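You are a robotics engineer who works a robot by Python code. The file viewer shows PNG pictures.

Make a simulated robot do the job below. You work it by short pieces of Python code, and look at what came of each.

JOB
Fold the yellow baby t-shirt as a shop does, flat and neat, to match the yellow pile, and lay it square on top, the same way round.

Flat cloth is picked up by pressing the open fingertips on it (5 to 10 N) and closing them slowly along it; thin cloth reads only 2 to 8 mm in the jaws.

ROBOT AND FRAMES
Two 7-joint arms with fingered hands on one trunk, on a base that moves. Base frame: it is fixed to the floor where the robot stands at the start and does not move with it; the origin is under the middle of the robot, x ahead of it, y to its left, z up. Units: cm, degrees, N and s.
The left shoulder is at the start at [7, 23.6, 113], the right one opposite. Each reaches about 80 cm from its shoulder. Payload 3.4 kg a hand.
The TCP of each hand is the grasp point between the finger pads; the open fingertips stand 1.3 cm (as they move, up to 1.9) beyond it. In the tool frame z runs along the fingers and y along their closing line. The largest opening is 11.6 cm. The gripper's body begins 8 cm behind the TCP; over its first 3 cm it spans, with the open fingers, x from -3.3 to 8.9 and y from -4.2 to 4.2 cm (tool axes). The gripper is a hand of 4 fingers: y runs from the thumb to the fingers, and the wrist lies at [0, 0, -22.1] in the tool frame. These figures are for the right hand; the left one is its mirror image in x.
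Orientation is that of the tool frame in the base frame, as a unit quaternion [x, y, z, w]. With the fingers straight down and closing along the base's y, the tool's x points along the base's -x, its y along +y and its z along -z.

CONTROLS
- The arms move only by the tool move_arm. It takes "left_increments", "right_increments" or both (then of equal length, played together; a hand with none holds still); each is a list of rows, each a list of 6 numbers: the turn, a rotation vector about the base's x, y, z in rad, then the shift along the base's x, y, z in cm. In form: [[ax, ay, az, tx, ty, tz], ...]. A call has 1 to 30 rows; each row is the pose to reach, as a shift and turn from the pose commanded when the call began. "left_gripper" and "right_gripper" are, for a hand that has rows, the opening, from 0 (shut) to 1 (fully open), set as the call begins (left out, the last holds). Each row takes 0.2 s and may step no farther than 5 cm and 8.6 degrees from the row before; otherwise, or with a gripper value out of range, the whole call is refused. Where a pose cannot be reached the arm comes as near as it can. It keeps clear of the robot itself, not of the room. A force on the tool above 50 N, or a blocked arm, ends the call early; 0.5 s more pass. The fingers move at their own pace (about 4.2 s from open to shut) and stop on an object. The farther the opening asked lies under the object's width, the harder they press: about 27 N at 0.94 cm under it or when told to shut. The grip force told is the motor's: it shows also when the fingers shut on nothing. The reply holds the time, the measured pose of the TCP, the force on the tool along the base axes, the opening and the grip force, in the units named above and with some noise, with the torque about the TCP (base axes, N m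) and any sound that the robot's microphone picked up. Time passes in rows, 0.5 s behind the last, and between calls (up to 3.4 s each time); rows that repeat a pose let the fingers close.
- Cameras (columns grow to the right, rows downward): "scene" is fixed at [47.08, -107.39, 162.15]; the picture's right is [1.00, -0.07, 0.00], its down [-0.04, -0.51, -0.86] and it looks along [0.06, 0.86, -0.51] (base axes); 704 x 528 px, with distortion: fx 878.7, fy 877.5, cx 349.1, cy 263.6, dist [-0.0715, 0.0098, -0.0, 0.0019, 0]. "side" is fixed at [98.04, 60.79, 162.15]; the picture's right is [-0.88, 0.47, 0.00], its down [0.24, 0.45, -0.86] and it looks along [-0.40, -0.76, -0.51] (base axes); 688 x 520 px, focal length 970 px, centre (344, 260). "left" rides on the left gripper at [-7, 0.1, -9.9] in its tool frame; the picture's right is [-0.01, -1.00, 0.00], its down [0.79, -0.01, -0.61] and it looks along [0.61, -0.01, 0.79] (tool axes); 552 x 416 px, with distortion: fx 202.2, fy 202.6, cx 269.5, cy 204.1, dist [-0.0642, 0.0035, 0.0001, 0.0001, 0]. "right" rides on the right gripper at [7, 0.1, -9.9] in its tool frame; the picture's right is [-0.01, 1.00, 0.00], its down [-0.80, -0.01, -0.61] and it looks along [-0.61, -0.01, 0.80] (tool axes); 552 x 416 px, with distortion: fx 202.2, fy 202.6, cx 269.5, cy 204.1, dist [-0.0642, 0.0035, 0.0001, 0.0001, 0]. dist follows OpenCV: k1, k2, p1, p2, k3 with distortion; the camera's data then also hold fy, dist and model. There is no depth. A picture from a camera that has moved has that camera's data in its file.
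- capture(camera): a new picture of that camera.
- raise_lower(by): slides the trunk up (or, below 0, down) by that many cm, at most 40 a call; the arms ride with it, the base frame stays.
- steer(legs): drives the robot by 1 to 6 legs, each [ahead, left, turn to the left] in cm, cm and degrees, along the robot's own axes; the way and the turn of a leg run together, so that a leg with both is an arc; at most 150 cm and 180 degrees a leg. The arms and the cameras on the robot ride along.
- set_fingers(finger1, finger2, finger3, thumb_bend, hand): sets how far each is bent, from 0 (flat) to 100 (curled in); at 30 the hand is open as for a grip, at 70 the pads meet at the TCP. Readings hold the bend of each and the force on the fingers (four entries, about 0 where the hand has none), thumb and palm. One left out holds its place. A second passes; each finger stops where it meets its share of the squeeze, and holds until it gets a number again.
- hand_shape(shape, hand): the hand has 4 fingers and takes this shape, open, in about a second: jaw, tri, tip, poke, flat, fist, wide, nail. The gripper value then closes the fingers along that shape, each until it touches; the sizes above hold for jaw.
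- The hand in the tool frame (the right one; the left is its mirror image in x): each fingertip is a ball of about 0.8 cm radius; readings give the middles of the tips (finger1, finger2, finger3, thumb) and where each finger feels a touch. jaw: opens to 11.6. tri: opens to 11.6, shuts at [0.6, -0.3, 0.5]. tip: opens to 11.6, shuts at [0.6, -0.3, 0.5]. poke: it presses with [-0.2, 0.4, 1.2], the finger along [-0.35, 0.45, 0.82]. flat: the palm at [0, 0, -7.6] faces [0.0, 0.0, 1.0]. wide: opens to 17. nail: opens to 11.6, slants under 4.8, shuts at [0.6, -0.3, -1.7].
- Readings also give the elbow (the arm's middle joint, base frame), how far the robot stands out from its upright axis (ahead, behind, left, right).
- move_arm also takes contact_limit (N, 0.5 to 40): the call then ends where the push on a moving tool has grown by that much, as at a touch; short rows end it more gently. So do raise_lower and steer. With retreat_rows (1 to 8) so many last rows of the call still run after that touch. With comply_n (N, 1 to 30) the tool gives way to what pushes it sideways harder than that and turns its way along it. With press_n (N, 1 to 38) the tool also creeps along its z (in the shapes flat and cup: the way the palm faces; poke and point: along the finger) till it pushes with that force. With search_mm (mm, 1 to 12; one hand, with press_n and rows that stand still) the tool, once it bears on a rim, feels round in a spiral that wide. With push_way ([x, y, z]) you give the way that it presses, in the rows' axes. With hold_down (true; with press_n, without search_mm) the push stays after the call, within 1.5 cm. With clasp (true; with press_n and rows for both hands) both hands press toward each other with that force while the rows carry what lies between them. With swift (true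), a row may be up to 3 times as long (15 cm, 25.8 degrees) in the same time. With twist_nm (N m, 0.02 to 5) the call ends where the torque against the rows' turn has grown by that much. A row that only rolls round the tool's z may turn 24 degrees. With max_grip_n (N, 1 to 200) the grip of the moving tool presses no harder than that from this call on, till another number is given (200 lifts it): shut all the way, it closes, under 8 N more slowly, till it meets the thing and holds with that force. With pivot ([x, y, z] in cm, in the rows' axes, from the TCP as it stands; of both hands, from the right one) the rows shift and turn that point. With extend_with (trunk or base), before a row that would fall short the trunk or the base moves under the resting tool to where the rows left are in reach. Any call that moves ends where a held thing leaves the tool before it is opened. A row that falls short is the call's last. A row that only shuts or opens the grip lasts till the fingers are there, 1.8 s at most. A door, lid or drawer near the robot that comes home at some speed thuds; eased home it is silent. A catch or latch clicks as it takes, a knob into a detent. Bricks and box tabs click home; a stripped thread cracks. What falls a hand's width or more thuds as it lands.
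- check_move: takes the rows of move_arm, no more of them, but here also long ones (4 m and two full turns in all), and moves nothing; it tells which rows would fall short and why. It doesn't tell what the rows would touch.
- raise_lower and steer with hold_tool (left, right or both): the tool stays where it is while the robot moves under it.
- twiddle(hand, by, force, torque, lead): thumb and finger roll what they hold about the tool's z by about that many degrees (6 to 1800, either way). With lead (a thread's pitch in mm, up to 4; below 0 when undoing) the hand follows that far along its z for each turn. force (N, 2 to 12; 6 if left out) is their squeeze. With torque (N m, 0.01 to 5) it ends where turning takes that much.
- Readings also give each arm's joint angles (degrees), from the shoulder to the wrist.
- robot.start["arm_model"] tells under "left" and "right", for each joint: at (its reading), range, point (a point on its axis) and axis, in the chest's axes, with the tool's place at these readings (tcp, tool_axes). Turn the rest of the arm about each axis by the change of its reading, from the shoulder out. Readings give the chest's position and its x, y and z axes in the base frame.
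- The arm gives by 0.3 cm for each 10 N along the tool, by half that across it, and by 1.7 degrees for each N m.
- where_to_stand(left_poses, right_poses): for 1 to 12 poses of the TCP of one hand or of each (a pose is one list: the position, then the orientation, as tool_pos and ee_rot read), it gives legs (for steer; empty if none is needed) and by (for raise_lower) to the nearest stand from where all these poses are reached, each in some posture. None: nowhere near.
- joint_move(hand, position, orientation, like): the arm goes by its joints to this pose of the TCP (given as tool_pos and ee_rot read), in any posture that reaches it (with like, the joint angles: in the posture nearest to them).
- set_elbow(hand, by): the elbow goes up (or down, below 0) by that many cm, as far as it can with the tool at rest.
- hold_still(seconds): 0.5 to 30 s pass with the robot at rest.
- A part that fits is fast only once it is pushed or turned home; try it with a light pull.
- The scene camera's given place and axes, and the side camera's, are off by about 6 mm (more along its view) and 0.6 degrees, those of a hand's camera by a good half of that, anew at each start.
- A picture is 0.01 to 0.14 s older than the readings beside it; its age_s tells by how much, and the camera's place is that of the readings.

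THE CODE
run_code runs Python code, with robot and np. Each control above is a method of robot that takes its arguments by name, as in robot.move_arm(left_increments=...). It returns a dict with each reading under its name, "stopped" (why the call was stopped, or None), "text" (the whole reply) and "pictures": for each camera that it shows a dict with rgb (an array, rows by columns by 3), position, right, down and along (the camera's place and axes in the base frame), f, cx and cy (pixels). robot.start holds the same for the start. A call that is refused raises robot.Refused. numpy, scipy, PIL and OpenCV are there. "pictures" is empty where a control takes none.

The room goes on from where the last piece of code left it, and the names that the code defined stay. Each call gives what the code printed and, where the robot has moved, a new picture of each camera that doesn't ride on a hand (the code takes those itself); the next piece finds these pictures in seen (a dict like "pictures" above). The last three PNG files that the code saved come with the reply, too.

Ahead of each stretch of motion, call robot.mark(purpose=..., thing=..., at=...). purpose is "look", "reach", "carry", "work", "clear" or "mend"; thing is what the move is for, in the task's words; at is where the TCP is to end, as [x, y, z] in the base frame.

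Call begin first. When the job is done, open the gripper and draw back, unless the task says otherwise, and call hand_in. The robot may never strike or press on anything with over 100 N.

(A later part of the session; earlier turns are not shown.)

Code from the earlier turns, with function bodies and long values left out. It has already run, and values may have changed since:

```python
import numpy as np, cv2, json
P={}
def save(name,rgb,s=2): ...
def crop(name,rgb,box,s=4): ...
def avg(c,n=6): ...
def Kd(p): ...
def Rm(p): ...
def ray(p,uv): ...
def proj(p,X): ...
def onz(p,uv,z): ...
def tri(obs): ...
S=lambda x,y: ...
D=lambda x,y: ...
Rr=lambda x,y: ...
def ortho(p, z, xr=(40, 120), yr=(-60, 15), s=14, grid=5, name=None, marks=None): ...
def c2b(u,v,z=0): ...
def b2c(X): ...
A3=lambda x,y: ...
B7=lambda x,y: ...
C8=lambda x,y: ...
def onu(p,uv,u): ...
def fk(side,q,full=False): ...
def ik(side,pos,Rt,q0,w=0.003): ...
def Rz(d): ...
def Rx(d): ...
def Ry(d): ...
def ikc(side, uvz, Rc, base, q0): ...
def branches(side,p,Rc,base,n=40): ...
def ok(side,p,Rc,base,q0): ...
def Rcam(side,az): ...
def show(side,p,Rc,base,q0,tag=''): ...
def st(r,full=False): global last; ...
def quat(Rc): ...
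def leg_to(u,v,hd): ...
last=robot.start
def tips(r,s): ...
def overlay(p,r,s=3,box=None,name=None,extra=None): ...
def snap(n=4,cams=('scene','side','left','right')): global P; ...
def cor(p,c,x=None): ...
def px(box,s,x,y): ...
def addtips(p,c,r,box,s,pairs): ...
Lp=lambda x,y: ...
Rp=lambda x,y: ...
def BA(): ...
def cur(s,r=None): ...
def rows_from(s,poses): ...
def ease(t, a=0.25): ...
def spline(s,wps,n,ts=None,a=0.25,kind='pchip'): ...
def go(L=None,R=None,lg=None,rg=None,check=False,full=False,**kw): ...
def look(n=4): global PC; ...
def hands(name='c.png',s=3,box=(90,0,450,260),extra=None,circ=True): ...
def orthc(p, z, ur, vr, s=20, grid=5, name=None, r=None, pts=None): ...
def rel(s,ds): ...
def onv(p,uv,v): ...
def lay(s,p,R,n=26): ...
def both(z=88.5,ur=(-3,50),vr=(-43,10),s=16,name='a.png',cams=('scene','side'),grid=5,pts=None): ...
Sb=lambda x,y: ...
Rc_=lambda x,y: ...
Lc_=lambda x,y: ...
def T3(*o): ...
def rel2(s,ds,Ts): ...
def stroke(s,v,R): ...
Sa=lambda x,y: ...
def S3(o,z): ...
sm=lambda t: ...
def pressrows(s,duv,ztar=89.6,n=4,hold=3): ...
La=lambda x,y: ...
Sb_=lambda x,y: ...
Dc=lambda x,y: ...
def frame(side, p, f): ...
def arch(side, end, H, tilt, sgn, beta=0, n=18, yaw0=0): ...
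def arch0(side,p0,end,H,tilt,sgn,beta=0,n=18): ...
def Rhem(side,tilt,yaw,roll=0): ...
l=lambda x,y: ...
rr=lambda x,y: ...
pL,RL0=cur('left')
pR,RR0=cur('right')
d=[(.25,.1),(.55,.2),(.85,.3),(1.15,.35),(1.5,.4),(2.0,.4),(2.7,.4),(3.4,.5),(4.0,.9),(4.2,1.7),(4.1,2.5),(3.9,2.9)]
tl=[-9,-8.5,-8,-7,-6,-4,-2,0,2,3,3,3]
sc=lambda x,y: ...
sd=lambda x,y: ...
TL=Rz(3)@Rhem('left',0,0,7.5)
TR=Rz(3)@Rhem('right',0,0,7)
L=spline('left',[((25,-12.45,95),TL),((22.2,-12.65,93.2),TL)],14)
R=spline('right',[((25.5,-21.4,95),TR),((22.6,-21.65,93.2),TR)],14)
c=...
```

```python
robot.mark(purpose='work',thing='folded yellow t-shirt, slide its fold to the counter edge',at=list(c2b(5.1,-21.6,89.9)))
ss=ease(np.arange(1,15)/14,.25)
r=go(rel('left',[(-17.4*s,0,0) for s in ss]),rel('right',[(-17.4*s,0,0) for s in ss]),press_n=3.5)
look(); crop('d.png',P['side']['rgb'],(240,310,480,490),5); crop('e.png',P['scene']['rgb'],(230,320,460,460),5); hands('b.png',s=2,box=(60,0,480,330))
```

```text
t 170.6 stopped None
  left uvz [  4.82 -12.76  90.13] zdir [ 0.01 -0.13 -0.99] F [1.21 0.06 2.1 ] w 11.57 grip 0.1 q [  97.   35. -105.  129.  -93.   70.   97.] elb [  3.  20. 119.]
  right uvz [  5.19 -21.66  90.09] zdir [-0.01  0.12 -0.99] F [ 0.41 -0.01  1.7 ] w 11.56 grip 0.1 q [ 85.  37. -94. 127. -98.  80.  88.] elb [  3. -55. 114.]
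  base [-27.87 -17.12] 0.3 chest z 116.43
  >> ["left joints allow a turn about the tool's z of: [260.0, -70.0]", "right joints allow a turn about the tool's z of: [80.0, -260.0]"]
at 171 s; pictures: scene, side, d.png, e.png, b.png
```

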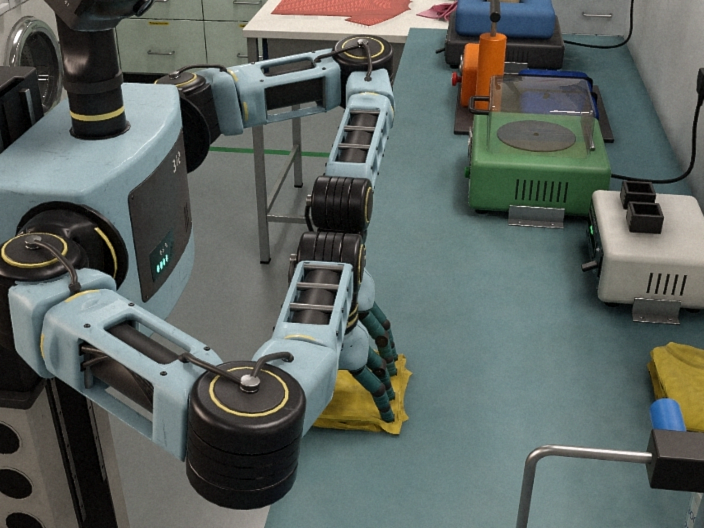

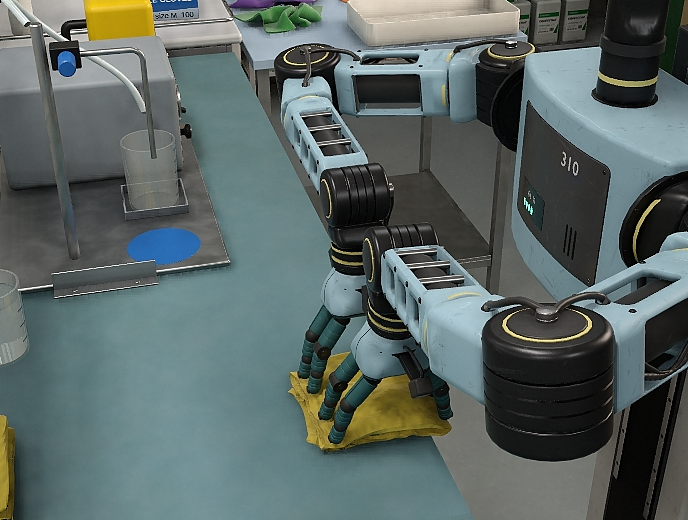

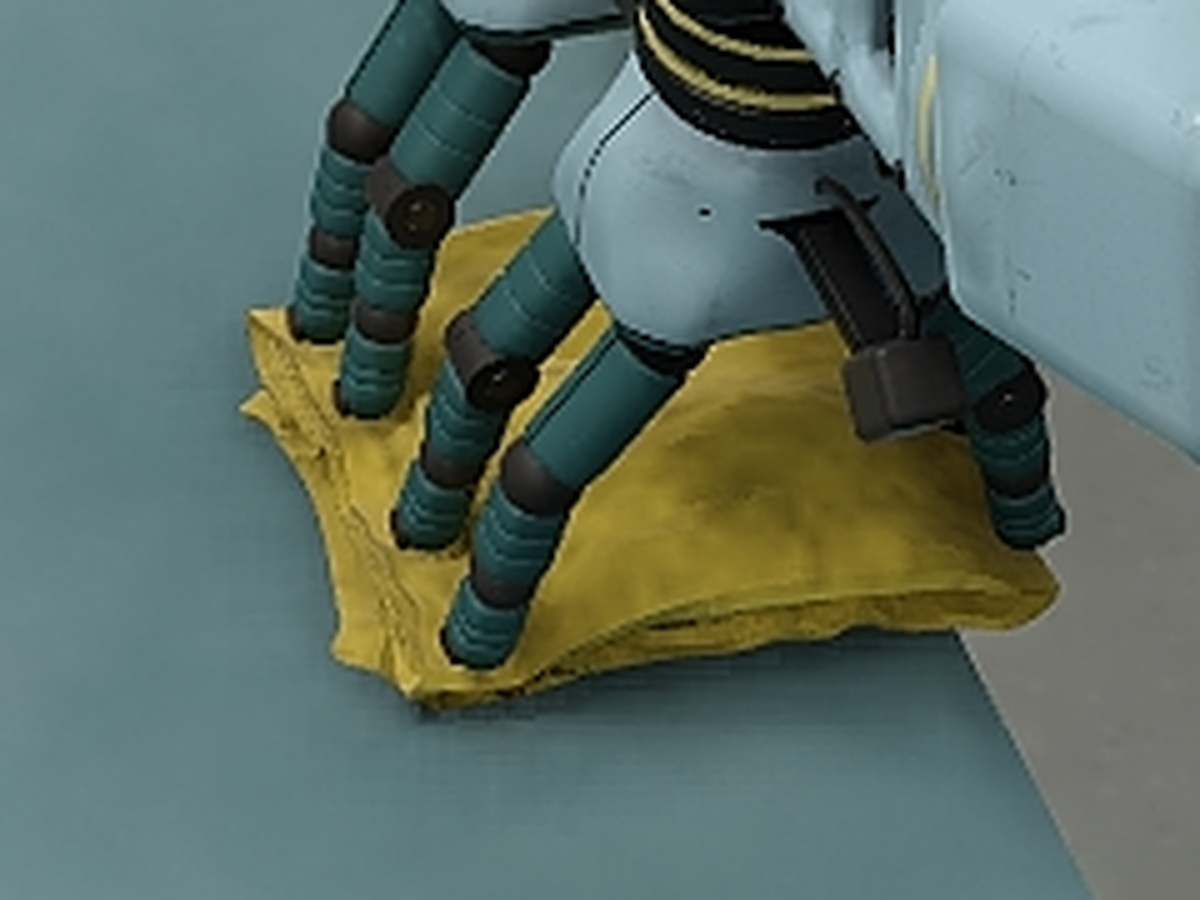

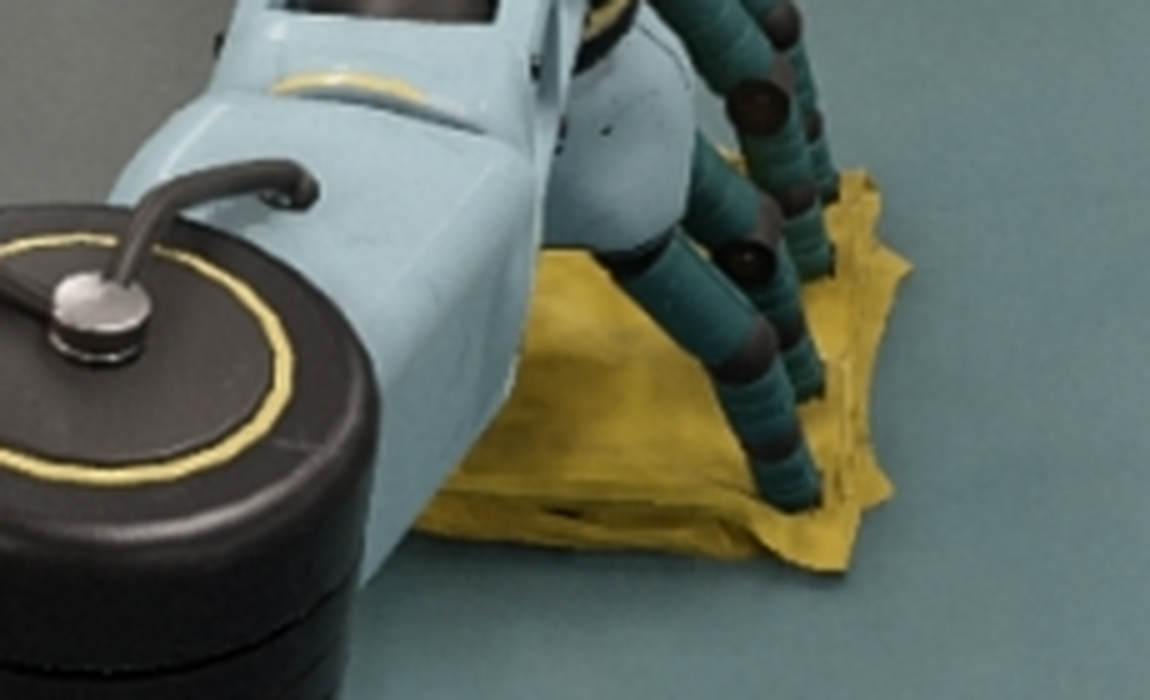

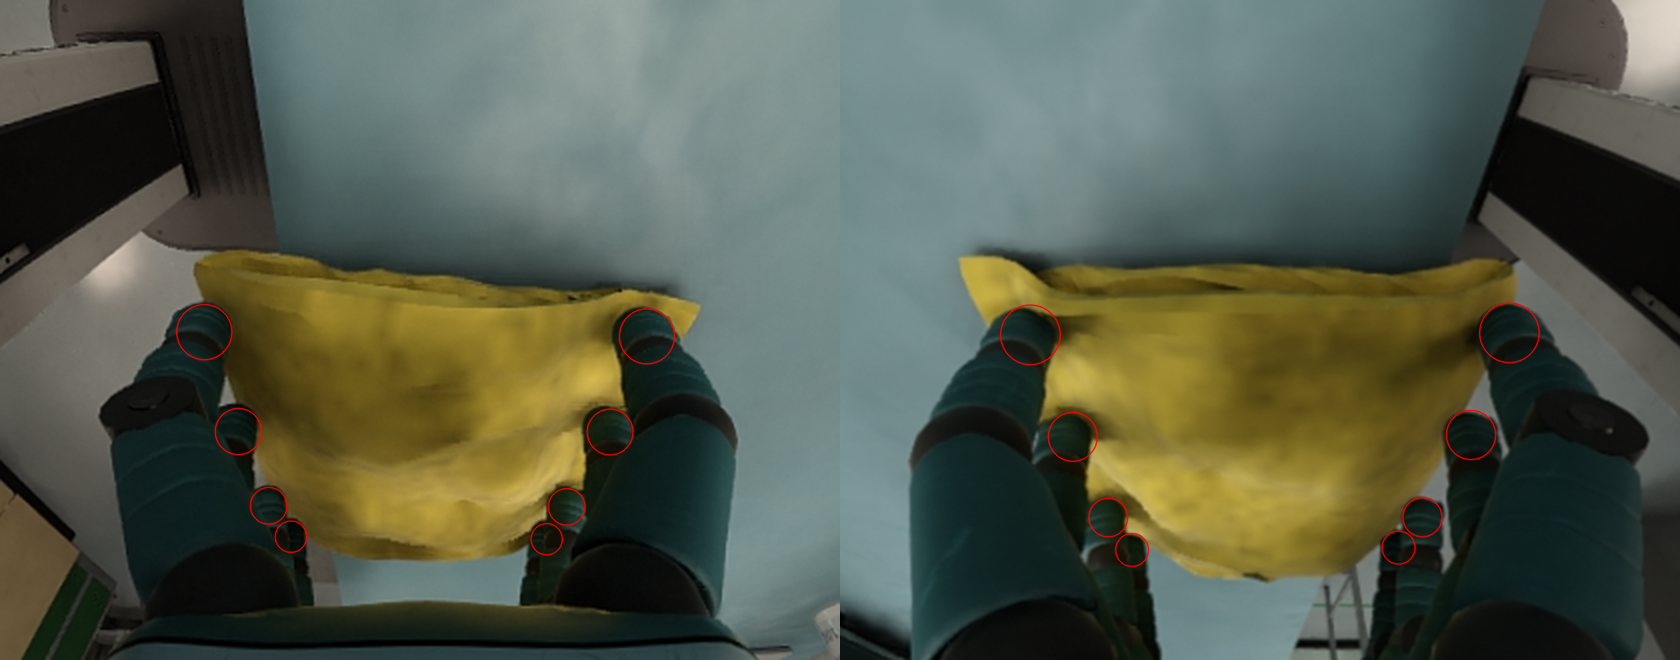

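```python
robot.mark(purpose='reach',thing='folded yellow t-shirt, folded end',at=list(c2b(-0.6,-17.3,89.3)))
L=spline('left',[((4.9,-12.2,93.6),TL),((6,-6,97.5),Rz(-10)@Rhem('left',0,0,3)),((8,2,99),Rcam('left',60))],10)
R=spline('right',[((5.2,-22.1,93.6),TR),((6.5,-21,95.6),Rhem('right',5,2,5)),((7.5,-19,96),Rhem('right',12,6,4))],10,ts=[0,.33,.66,1])
c=robot.check_move(left_increments=rows_from('left',L),right_increments=rows_from('right',R)); print(c['text'])
if c['text'].startswith('every row'):
    r=go(L,R)
    r=st(robot.steer(legs=[leg_to(-39.5,-17,0)]))
    look(); both(89, (-6,18), (-30,-4), 26, grid=2); crop('d.png',P['side']['rgb'],(240,310,480,490),5); crop('e.png',P['scene']['rgb'],(230,320,460,460),5)
    print(S3((PC['side'],(492,312)),0), S3((PC['scene'],(265,262)),0))
```

```text
every row is in reach
left fingertips at the last pose, as now bent (base frame): [[56.2, 6.1, 98.4], [53.6, 3.3, 98.5], [63.4, -5.6, 98.3], [65.9, -2.8, 98.4]]
right fingertips at the last pose, as now bent (base frame): [[48.2, -21.2, 94.0], [48.6, -17.4, 94.3], [61.5, -19.1, 97.0], [61.1, -22.8, 96.8]]
t 173.8 stopped None
  left uvz [ 8.    1.97 98.86] zdir [-0.  0. -1.] F [ 0.38 -0.33 -0.2 ] w 11.54 grip 0.0 q [107.  61. -98. 131. -79.  90.  39.] elb [ -6.  29. 121.]
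  right uvz [  7.47 -18.99  96.  ] zdir [ 0.2   0.09 -0.98] F [-0.   -0.92  0.7 ] w 11.59 grip 0.1 q [ 93.  29. -90. 128. -99.  86.  94.] elb [  4. -51. 118.]
  base [-27.87 -17.12] 0.3 chest z 116.42
  >> ["left joints allow a turn about the tool's z of: [210.0, -130.0]", "right joints allow a turn about the tool's z of: [80.0, -260.0]"]
t 175.5 stopped None
  left uvz [-3.91  1.98 98.93] zdir [ 0.  0. -1.] F [ 0.78  0.17 -0.2 ] w 11.54 grip 0.0 q [107.  61. -98. 131. -79.  90.  39.] elb [-17.  29. 121.]
  right uvz [ -4.52 -18.98  96.07] zdir [ 0.2   0.09 -0.98] F [ 0.36 -0.23  1.7 ] w 11.59 grip 0.0 q [ 93.  29. -90. 128. -99.  87.  94.] elb [ -7. -51. 118.]
  base [-39.71 -16.87] -0.2 chest z 116.42
[ -73.36 -150.47    0.  ] [-47.75 156.08   0.  ]
at 175 s; pictures: scene, side, a.png, d.png, e.png
```

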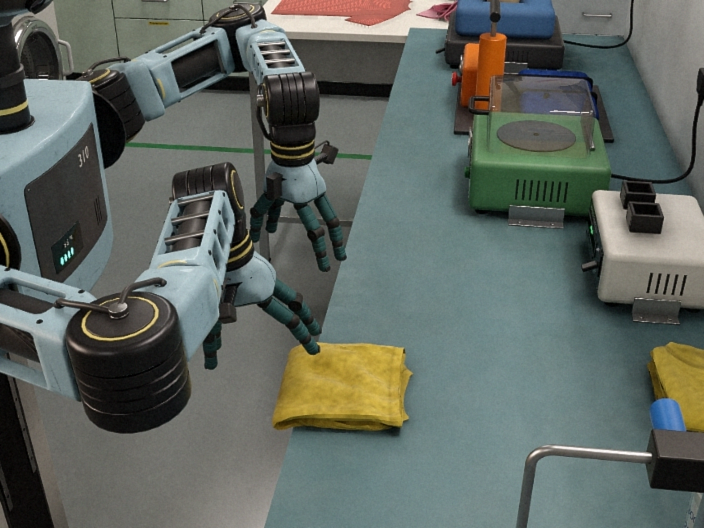

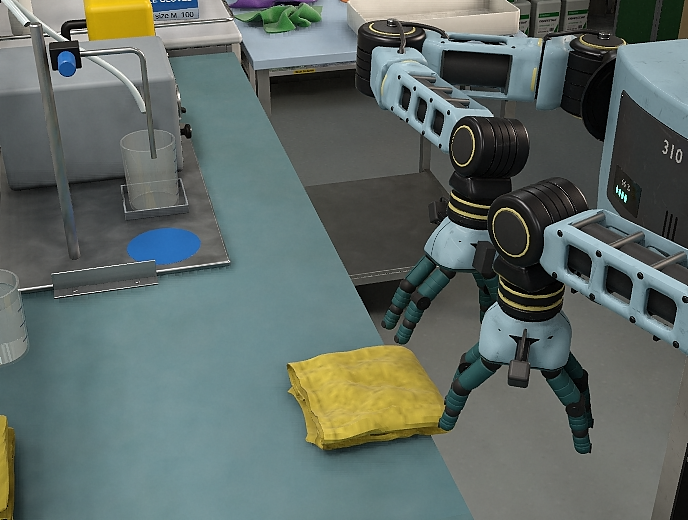

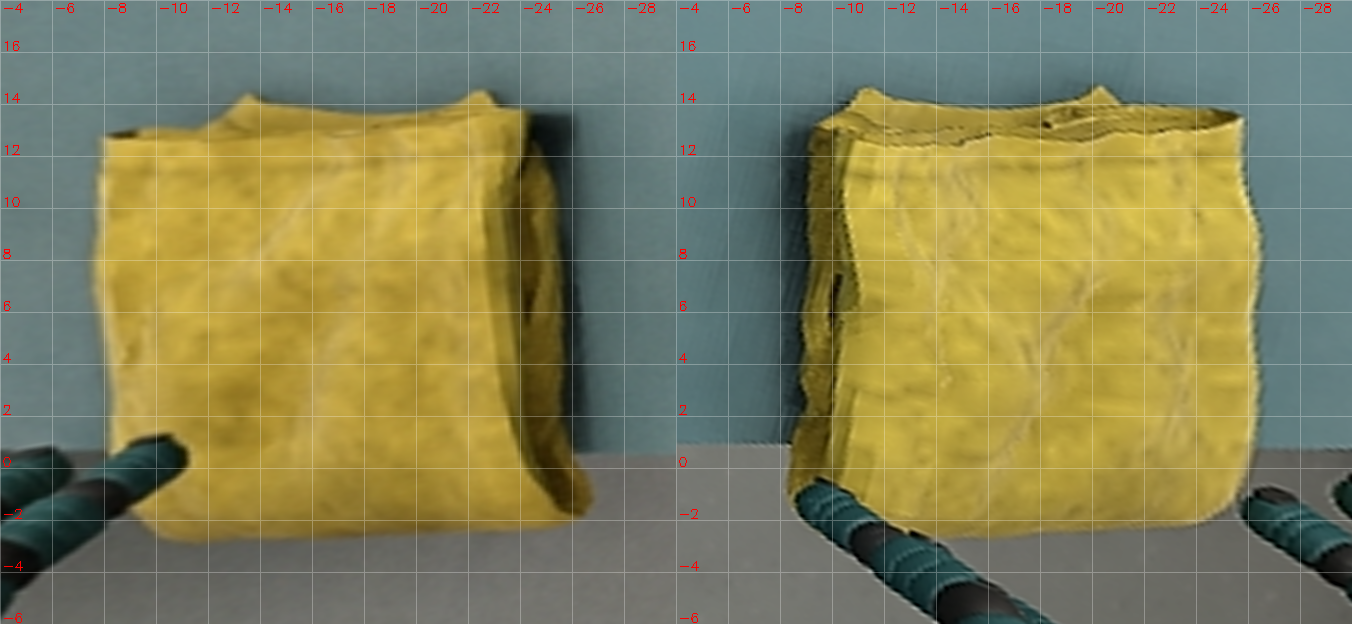

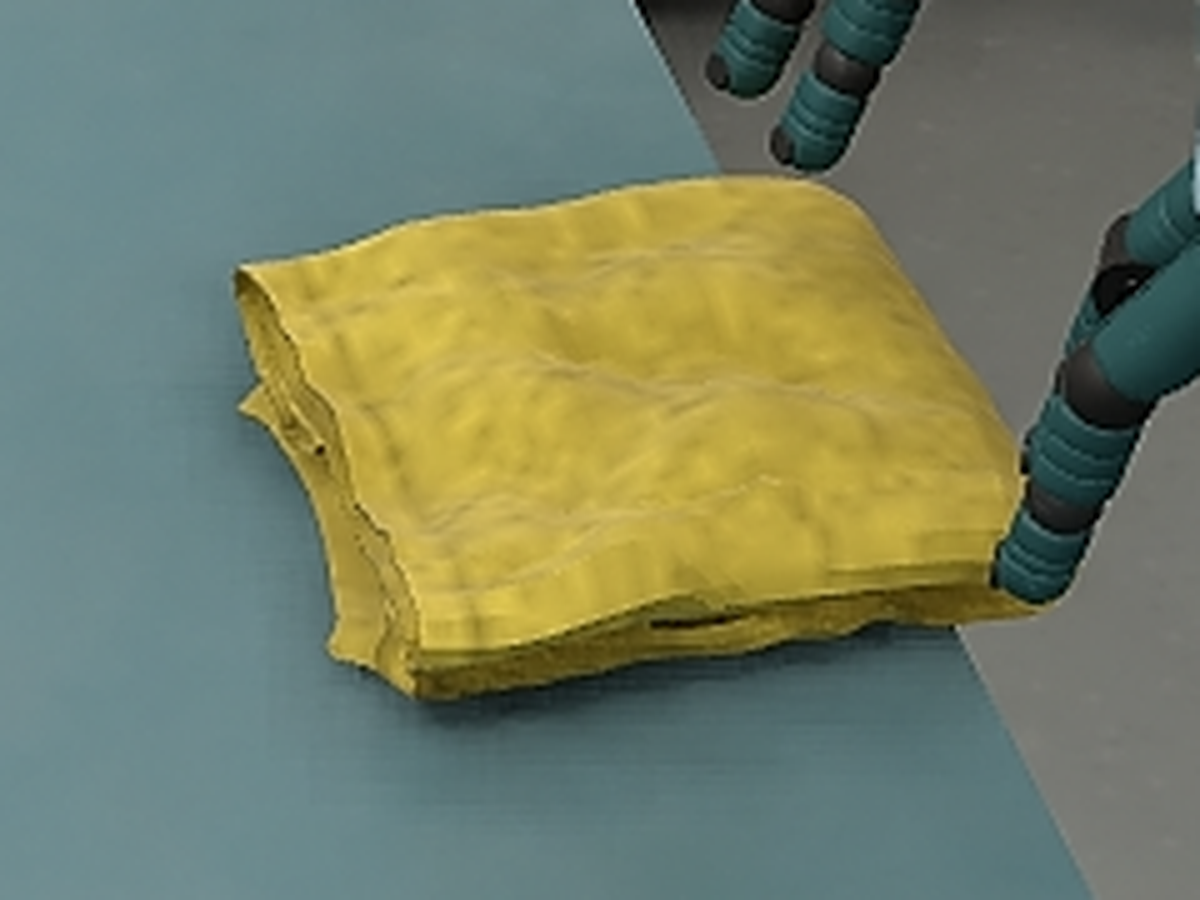

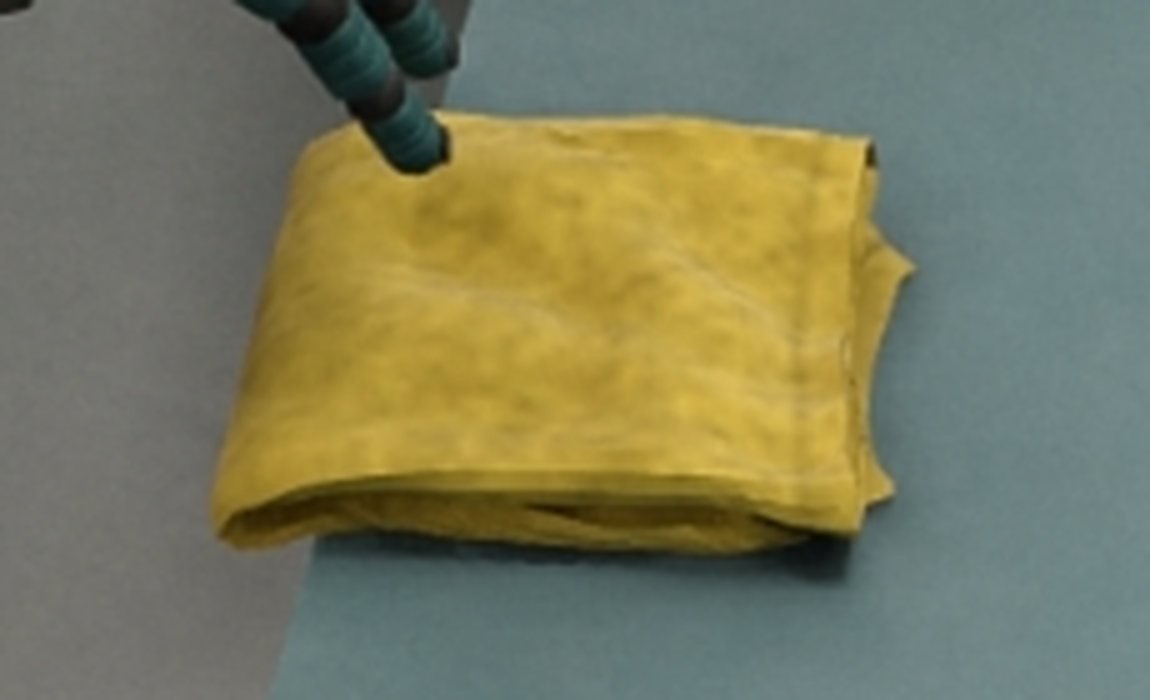

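```python
GR=Rhem('right',40,13.3,0)
R=spline('right',[((-3.1,-18.2,93.2),Rhem('right',34,12,1)),((-2.65,-17.95,90.5),GR),((-2.64,-17.95,87.35),GR)],14,ts=[0,.5,.75,1])
c=robot.check_move(right_increments=rows_from('right',R+[(np.array([-.57,-17.45,89.0]),GR)])); print(c['text'])
if c['text'].startswith('every row'):
    r=go(None,R,rg=.5)
    look(); print(b2c(tips(last,'right'))); hands('b.png',s=2,box=(60,0,480,330)); crop('d.png',P['side']['rgb'],(260,310,500,490),5); crop('e.png',P['scene']['rgb'],(210,320,440,460),5)
```

```text
every row is in reach
right fingertips at the last pose, as now bent (base frame): [[42.6, -18.9, 84.3], [42.5, -15.1, 84.3], [52.7, -15.0, 92.8], [52.8, -18.7, 92.8]]
t 178.6 stopped None
  left uvz [-3.8   1.98 98.87] zdir [ 0.  0. -1.] F [ 0.53 -0.09 -0.4 ] w 11.54 grip 0.1 q [107.  61. -98. 131. -80.  90.  39.] elb [-17.  29. 121.]
  right uvz [ -2.56 -17.94  87.39] zdir [ 0.62  0.15 -0.77] F [ 0.65 -1.08  4.1 ] w 5.89 grip 0.3 q [  86.   22. -115.  134. -150.   85.  109.] elb [ -7. -49. 114.]
  base [-39.73 -16.87] -0.2 chest z 116.48
  >> ["right joints allow a turn about the tool's z of: [80.0, -170.0]"]
[[ -4.67 -20.33  84.75]
 [ -5.47 -16.65  84.68]
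 [  0.16 -15.32  89.42]
 [  0.94 -19.    89.48]]
at 179 s; pictures: scene, side, b.png, d.png, e.png
```

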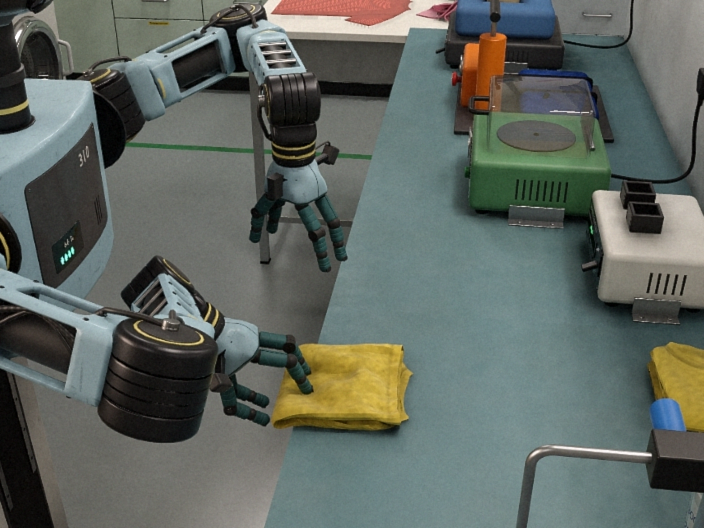

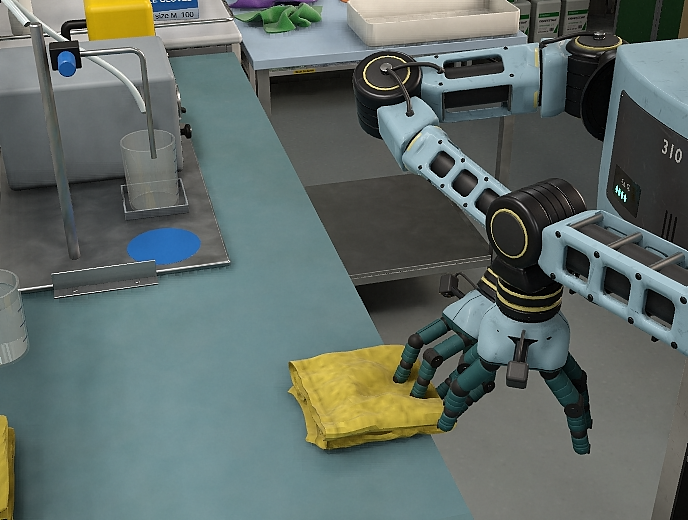

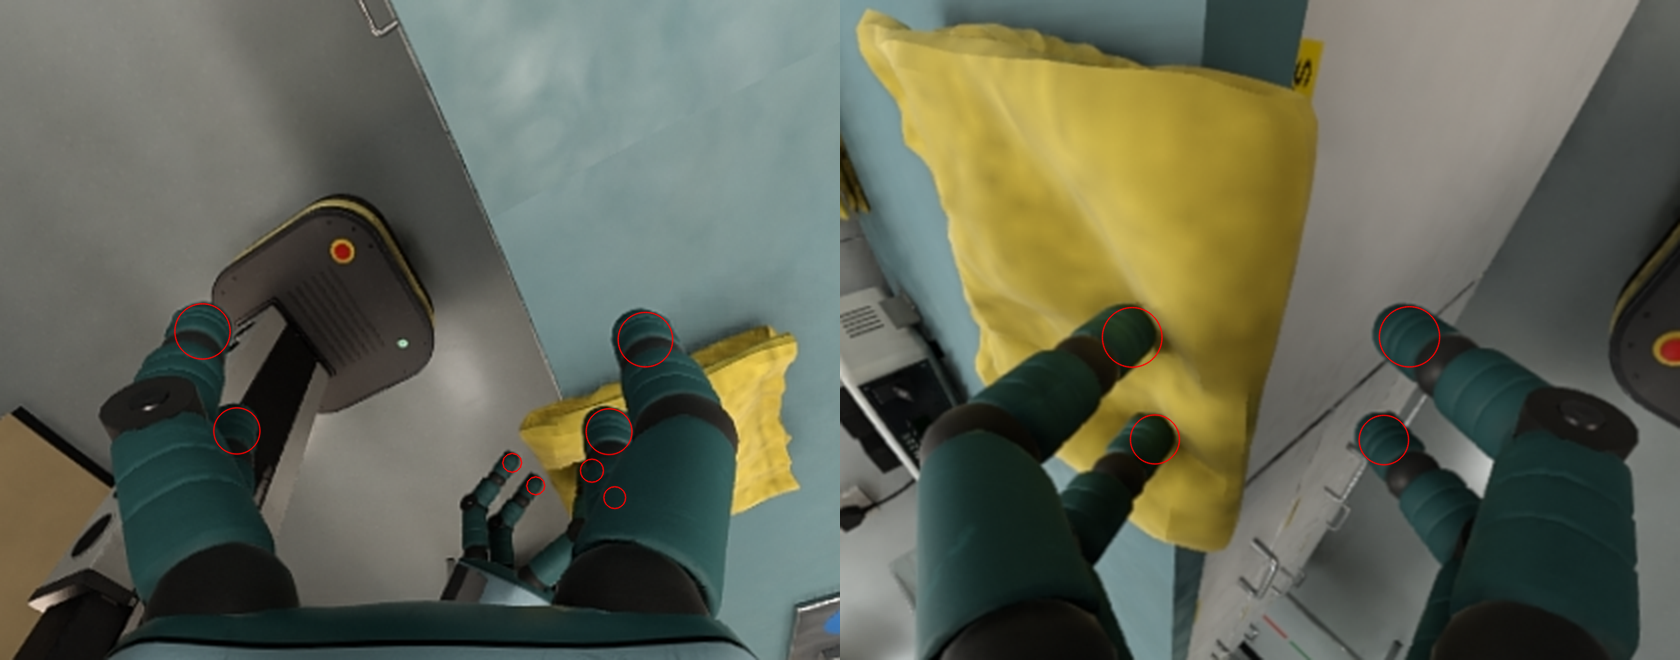

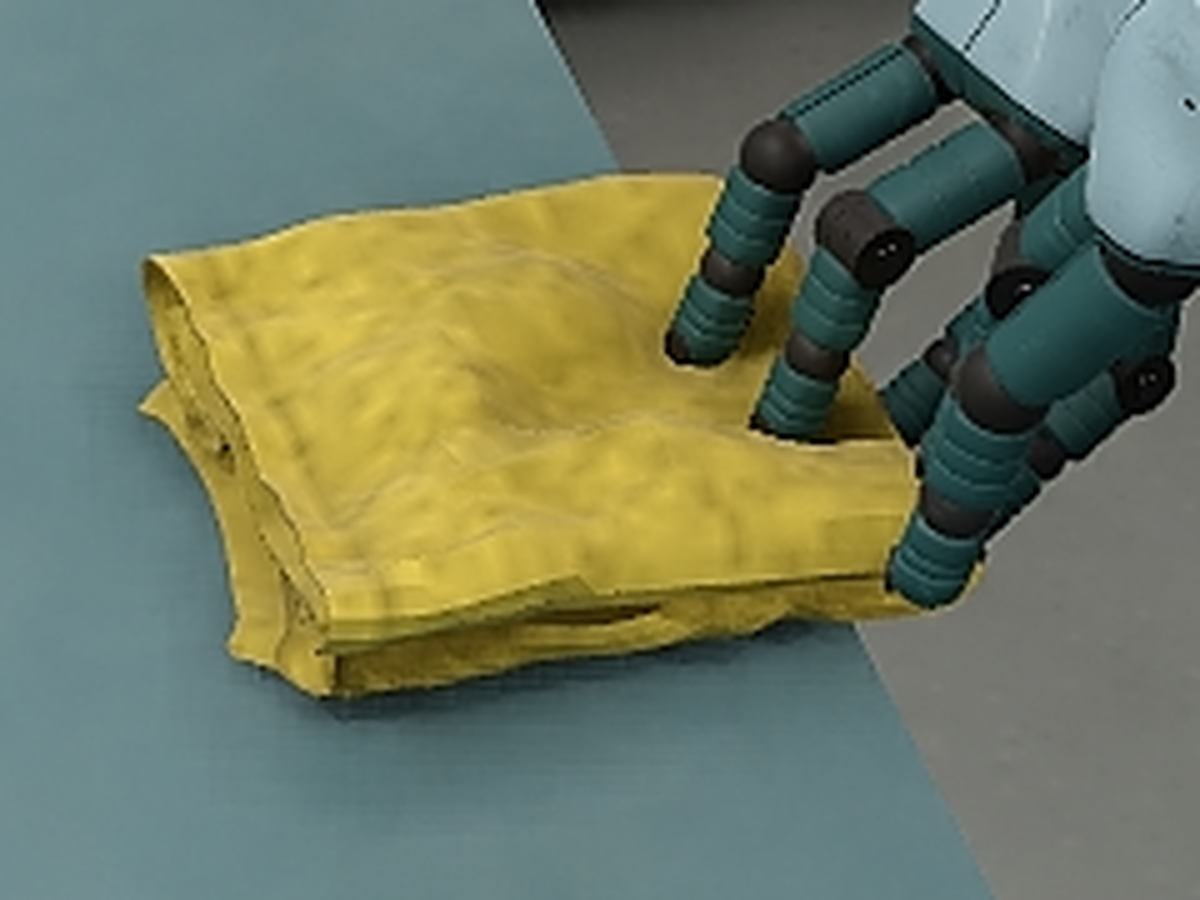

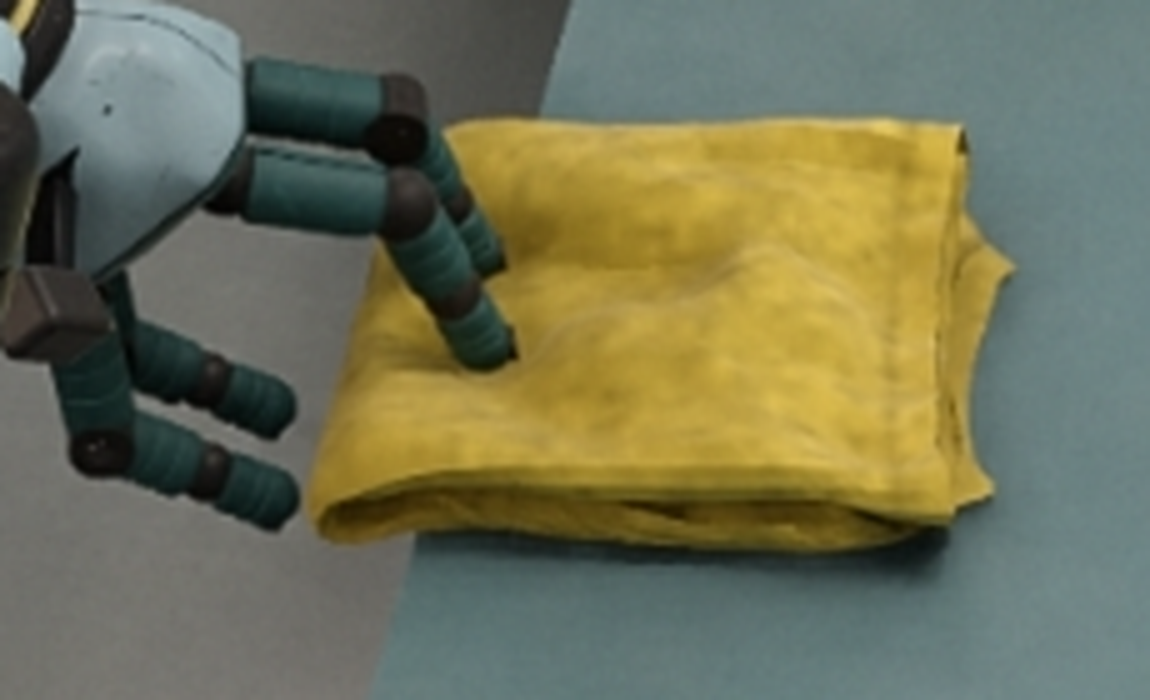

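```python
print(last['clock'], cur('right')[0])
pR,RR0=cur('right')
assert np.linalg.norm(pR-np.array([-2.56,-17.94,87.39]))<0.2
ss=list(np.linspace(.1,1,10))+[1,1,1]
R=[(pR+(np.array([-.62,-17.55,89.15])-pR)*s,RR0) for s in ss]
r=go(None,R,rg=0,max_grip_n=10)
look(); print(b2c(tips(last,'right')), last['right_finger forces']); hands('b.png',s=2,box=(60,0,480,330)); crop('d.png',P['side']['rgb'],(260,310,500,490),5); crop('e.png',P['scene']['rgb'],(210,320,440,460),5)
```

```text
178.6 [ -2.56 -17.94  87.39]
t 182.1 stopped None
  left uvz [-3.8   1.99 98.86] zdir [-0.  0. -1.] F [ 0.85 -0.12 -0.2 ] w 11.54 grip 0.0 q [107.  61. -98. 131. -80.  90.  39.] elb [-17.  29. 121.]
  right uvz [ -0.6  -17.58  89.19] zdir [ 0.62  0.15 -0.77] F [ 0.18 -0.37  5.9 ] w 0.11 grip 9.8 q [  89.   24. -111.  133. -146.   83.  106.] elb [ -7. -49. 115.]
  base [-39.73 -16.87] -0.2 chest z 116.48
  >> ["right joints allow a turn about the tool's z of: [90.0, -190.0]"]
[[ -0.25 -19.45  88.38]
 [ -1.2  -15.78  88.46]
 [  0.22 -15.53  89.46]
 [  1.14 -19.08  89.66]] [0.3, 0.0, 0.0, 0.1, 0.0, 0.0]
at 183 s; pictures: scene, side, b.png, d.png, e.png
```

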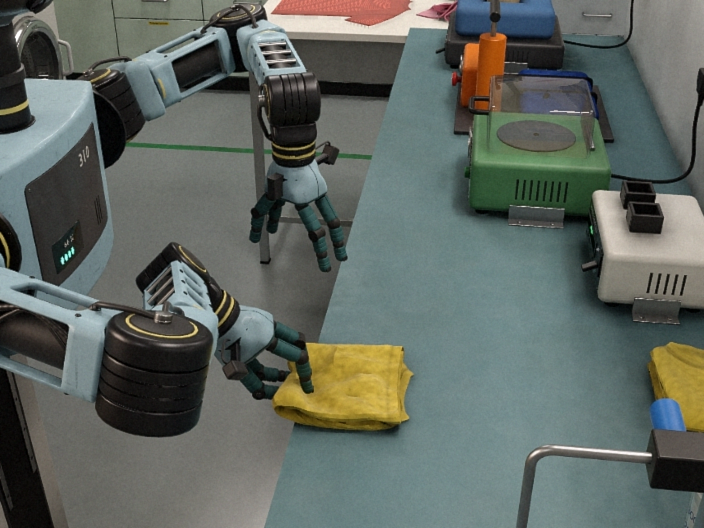

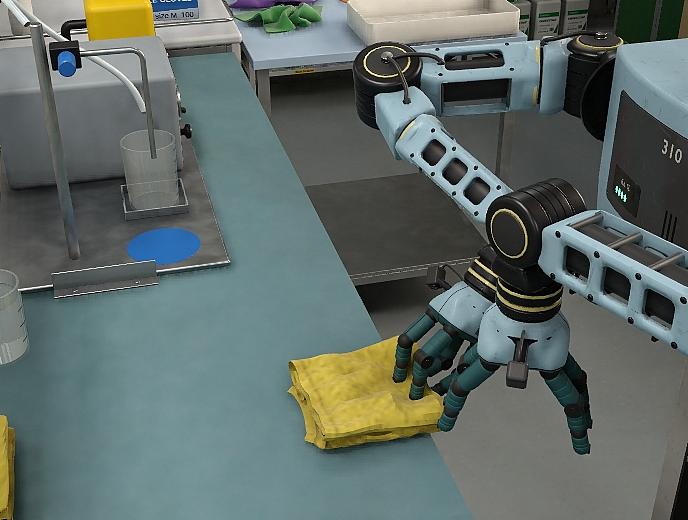

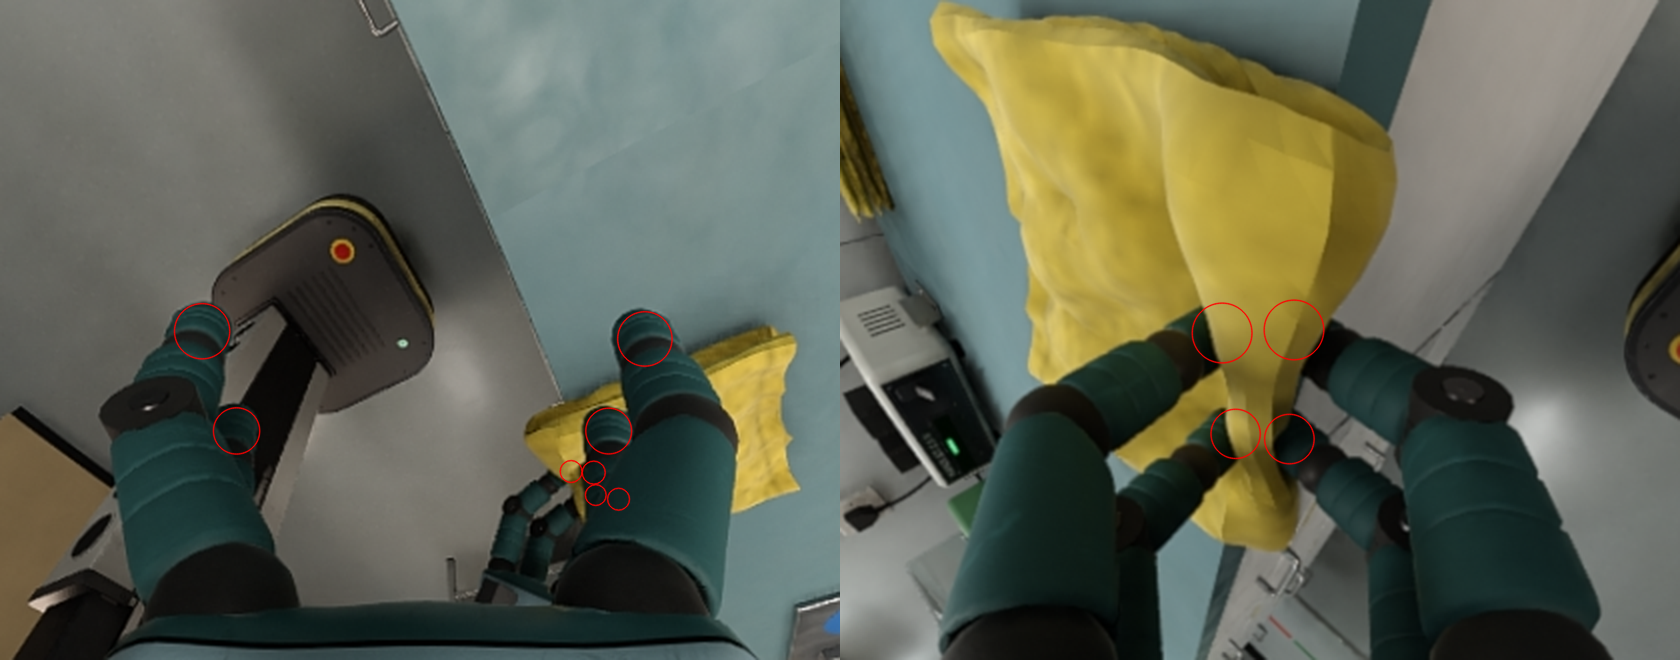

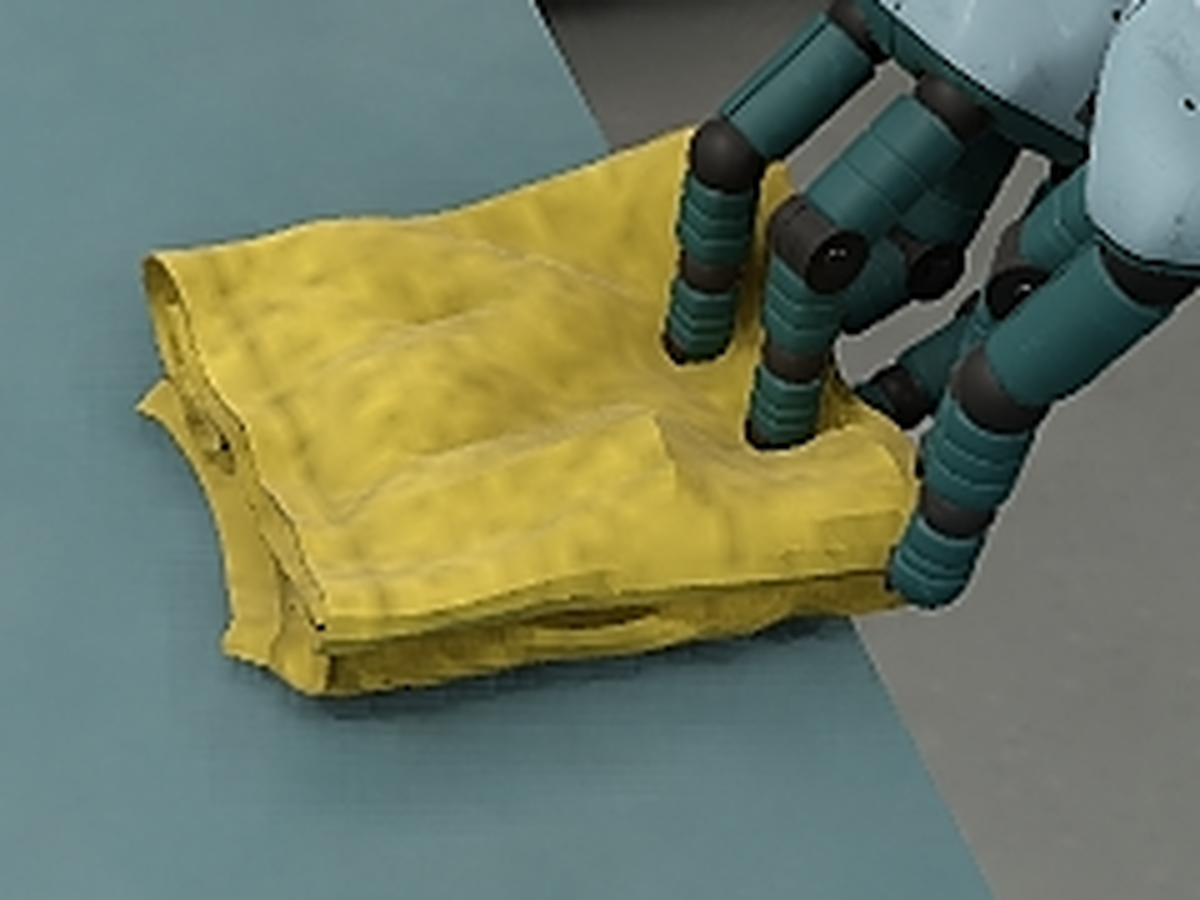

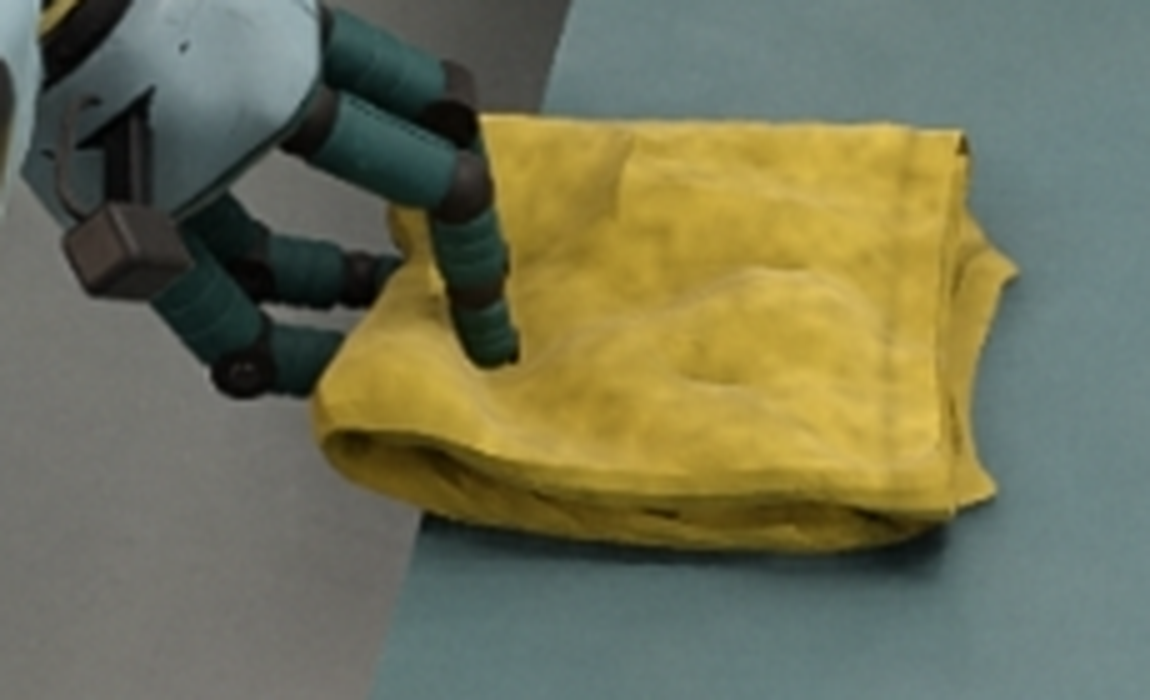

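```python
def Rlay(t,sig=11,yaw=0): return Rz(yaw)@Rx(t)@Ry(-sig)@Rcam('right',180)
B2=(-27.7,-12.5,58,116.5); q=[60,100,-60,130,-100,90,60]
for p,R_ in [((26,-17,109.5),Rhem('right',0,2.3,11)),((40,-9,109.5),Rz(40)@Rlay(0)),((53.3,-5.2,109),Rlay(3)),((53.3,-8,105),Rlay(12)),((53.3,-19.5,93.3),Rlay(32)),((53.3,-23,96),Rlay(10))]:
    q=show('right',p,R_,B2,q)
R=spline('right',[((1.0,-17.5,95.3),Rhem('right',30,10.5,4)),((5.3,-17.3,101.5),Rhem('right',18,7,7.5)),((10,-17.1,106),Rhem('right',7,4,10)),((13.8,-17,109.5),Rhem('right',0,2.3,11))],16,a=.25)
c=robot.check_move(right_increments=rows_from('right',R)); print(c['text'])
if c['text'].startswith('every row'):
    robot.mark(purpose='carry',thing='folded yellow t-shirt to the yellow pile',at=list(c2b(53.3,-19.5,93.3)))
    r=go(None,R)
    look(); hands('b.png',s=2,box=(60,0,480,330),circ=False); crop('d.png',P['side']['rgb'],(200,230,440,470),4); crop('e.png',P['scene']['rgb'],(280,220,520,460),4)
```

```text
right [ 26.  -17.  109.5] [ 81. 126. -57. 120. -65. 100.  56.] err 0.0 elbow [  8. -43. 120.]
 right [ 40.   -9.  109.5] [ 79.  94. -54.  92. -91. 105. 106.] err 0.0 elbow [ 19. -33. 118.]
 right [ 53.3  -5.2 109. ] [  99.   61.  -65.   36. -118.  101.  119.] err 0.01 elbow [ 23. -18. 120.]
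 right [ 53.3  -8.  105. ] [  88.   75.  -64.   51. -102.   93.  123.] err 0.0 elbow [ 23. -25. 118.]
 right [ 53.3 -19.5  93.3] [ 80.  96. -94.  49. -48.  65.  94.] err 0.0 elbow [ 19. -34. 116.]
 right [ 53.3 -23.   96. ] [ 83.  95. -83.  55. -84.  77. 108.] err 0.0 elbow [ 19. -33. 117.]
every row is in reach
right fingertips at the last pose, as now bent (base frame): [[60.5, -21.2, 108.5], [61.1, -17.5, 109.2], [62.9, -17.8, 109.1], [62.3, -21.5, 108.5]]
t 187.0 stopped None
  left uvz [-3.77  2.   98.85] zdir [-0.  0. -1.] F [ 0.34 -0.13 -0.3 ] w 11.54 grip 0.0 q [107.  61. -98. 131. -80.  90.  39.] elb [-17.  29. 121.]
  right uvz [ 13.82 -16.92 109.33] zdir [-0.01  0.19 -0.98] F [0.49 0.11 0.2 ] w 0.16 grip 9.8 q [102.  11. -80.  63. -78.  97.  52.] elb [ -6. -43. 123.]
  base [-39.73 -16.87] -0.2 chest z 116.47
  >> ["right joints allow a turn about the tool's z of: [120.0, -220.0]"]
at 188 s; pictures: scene, side, b.png, d.png, e.png
```

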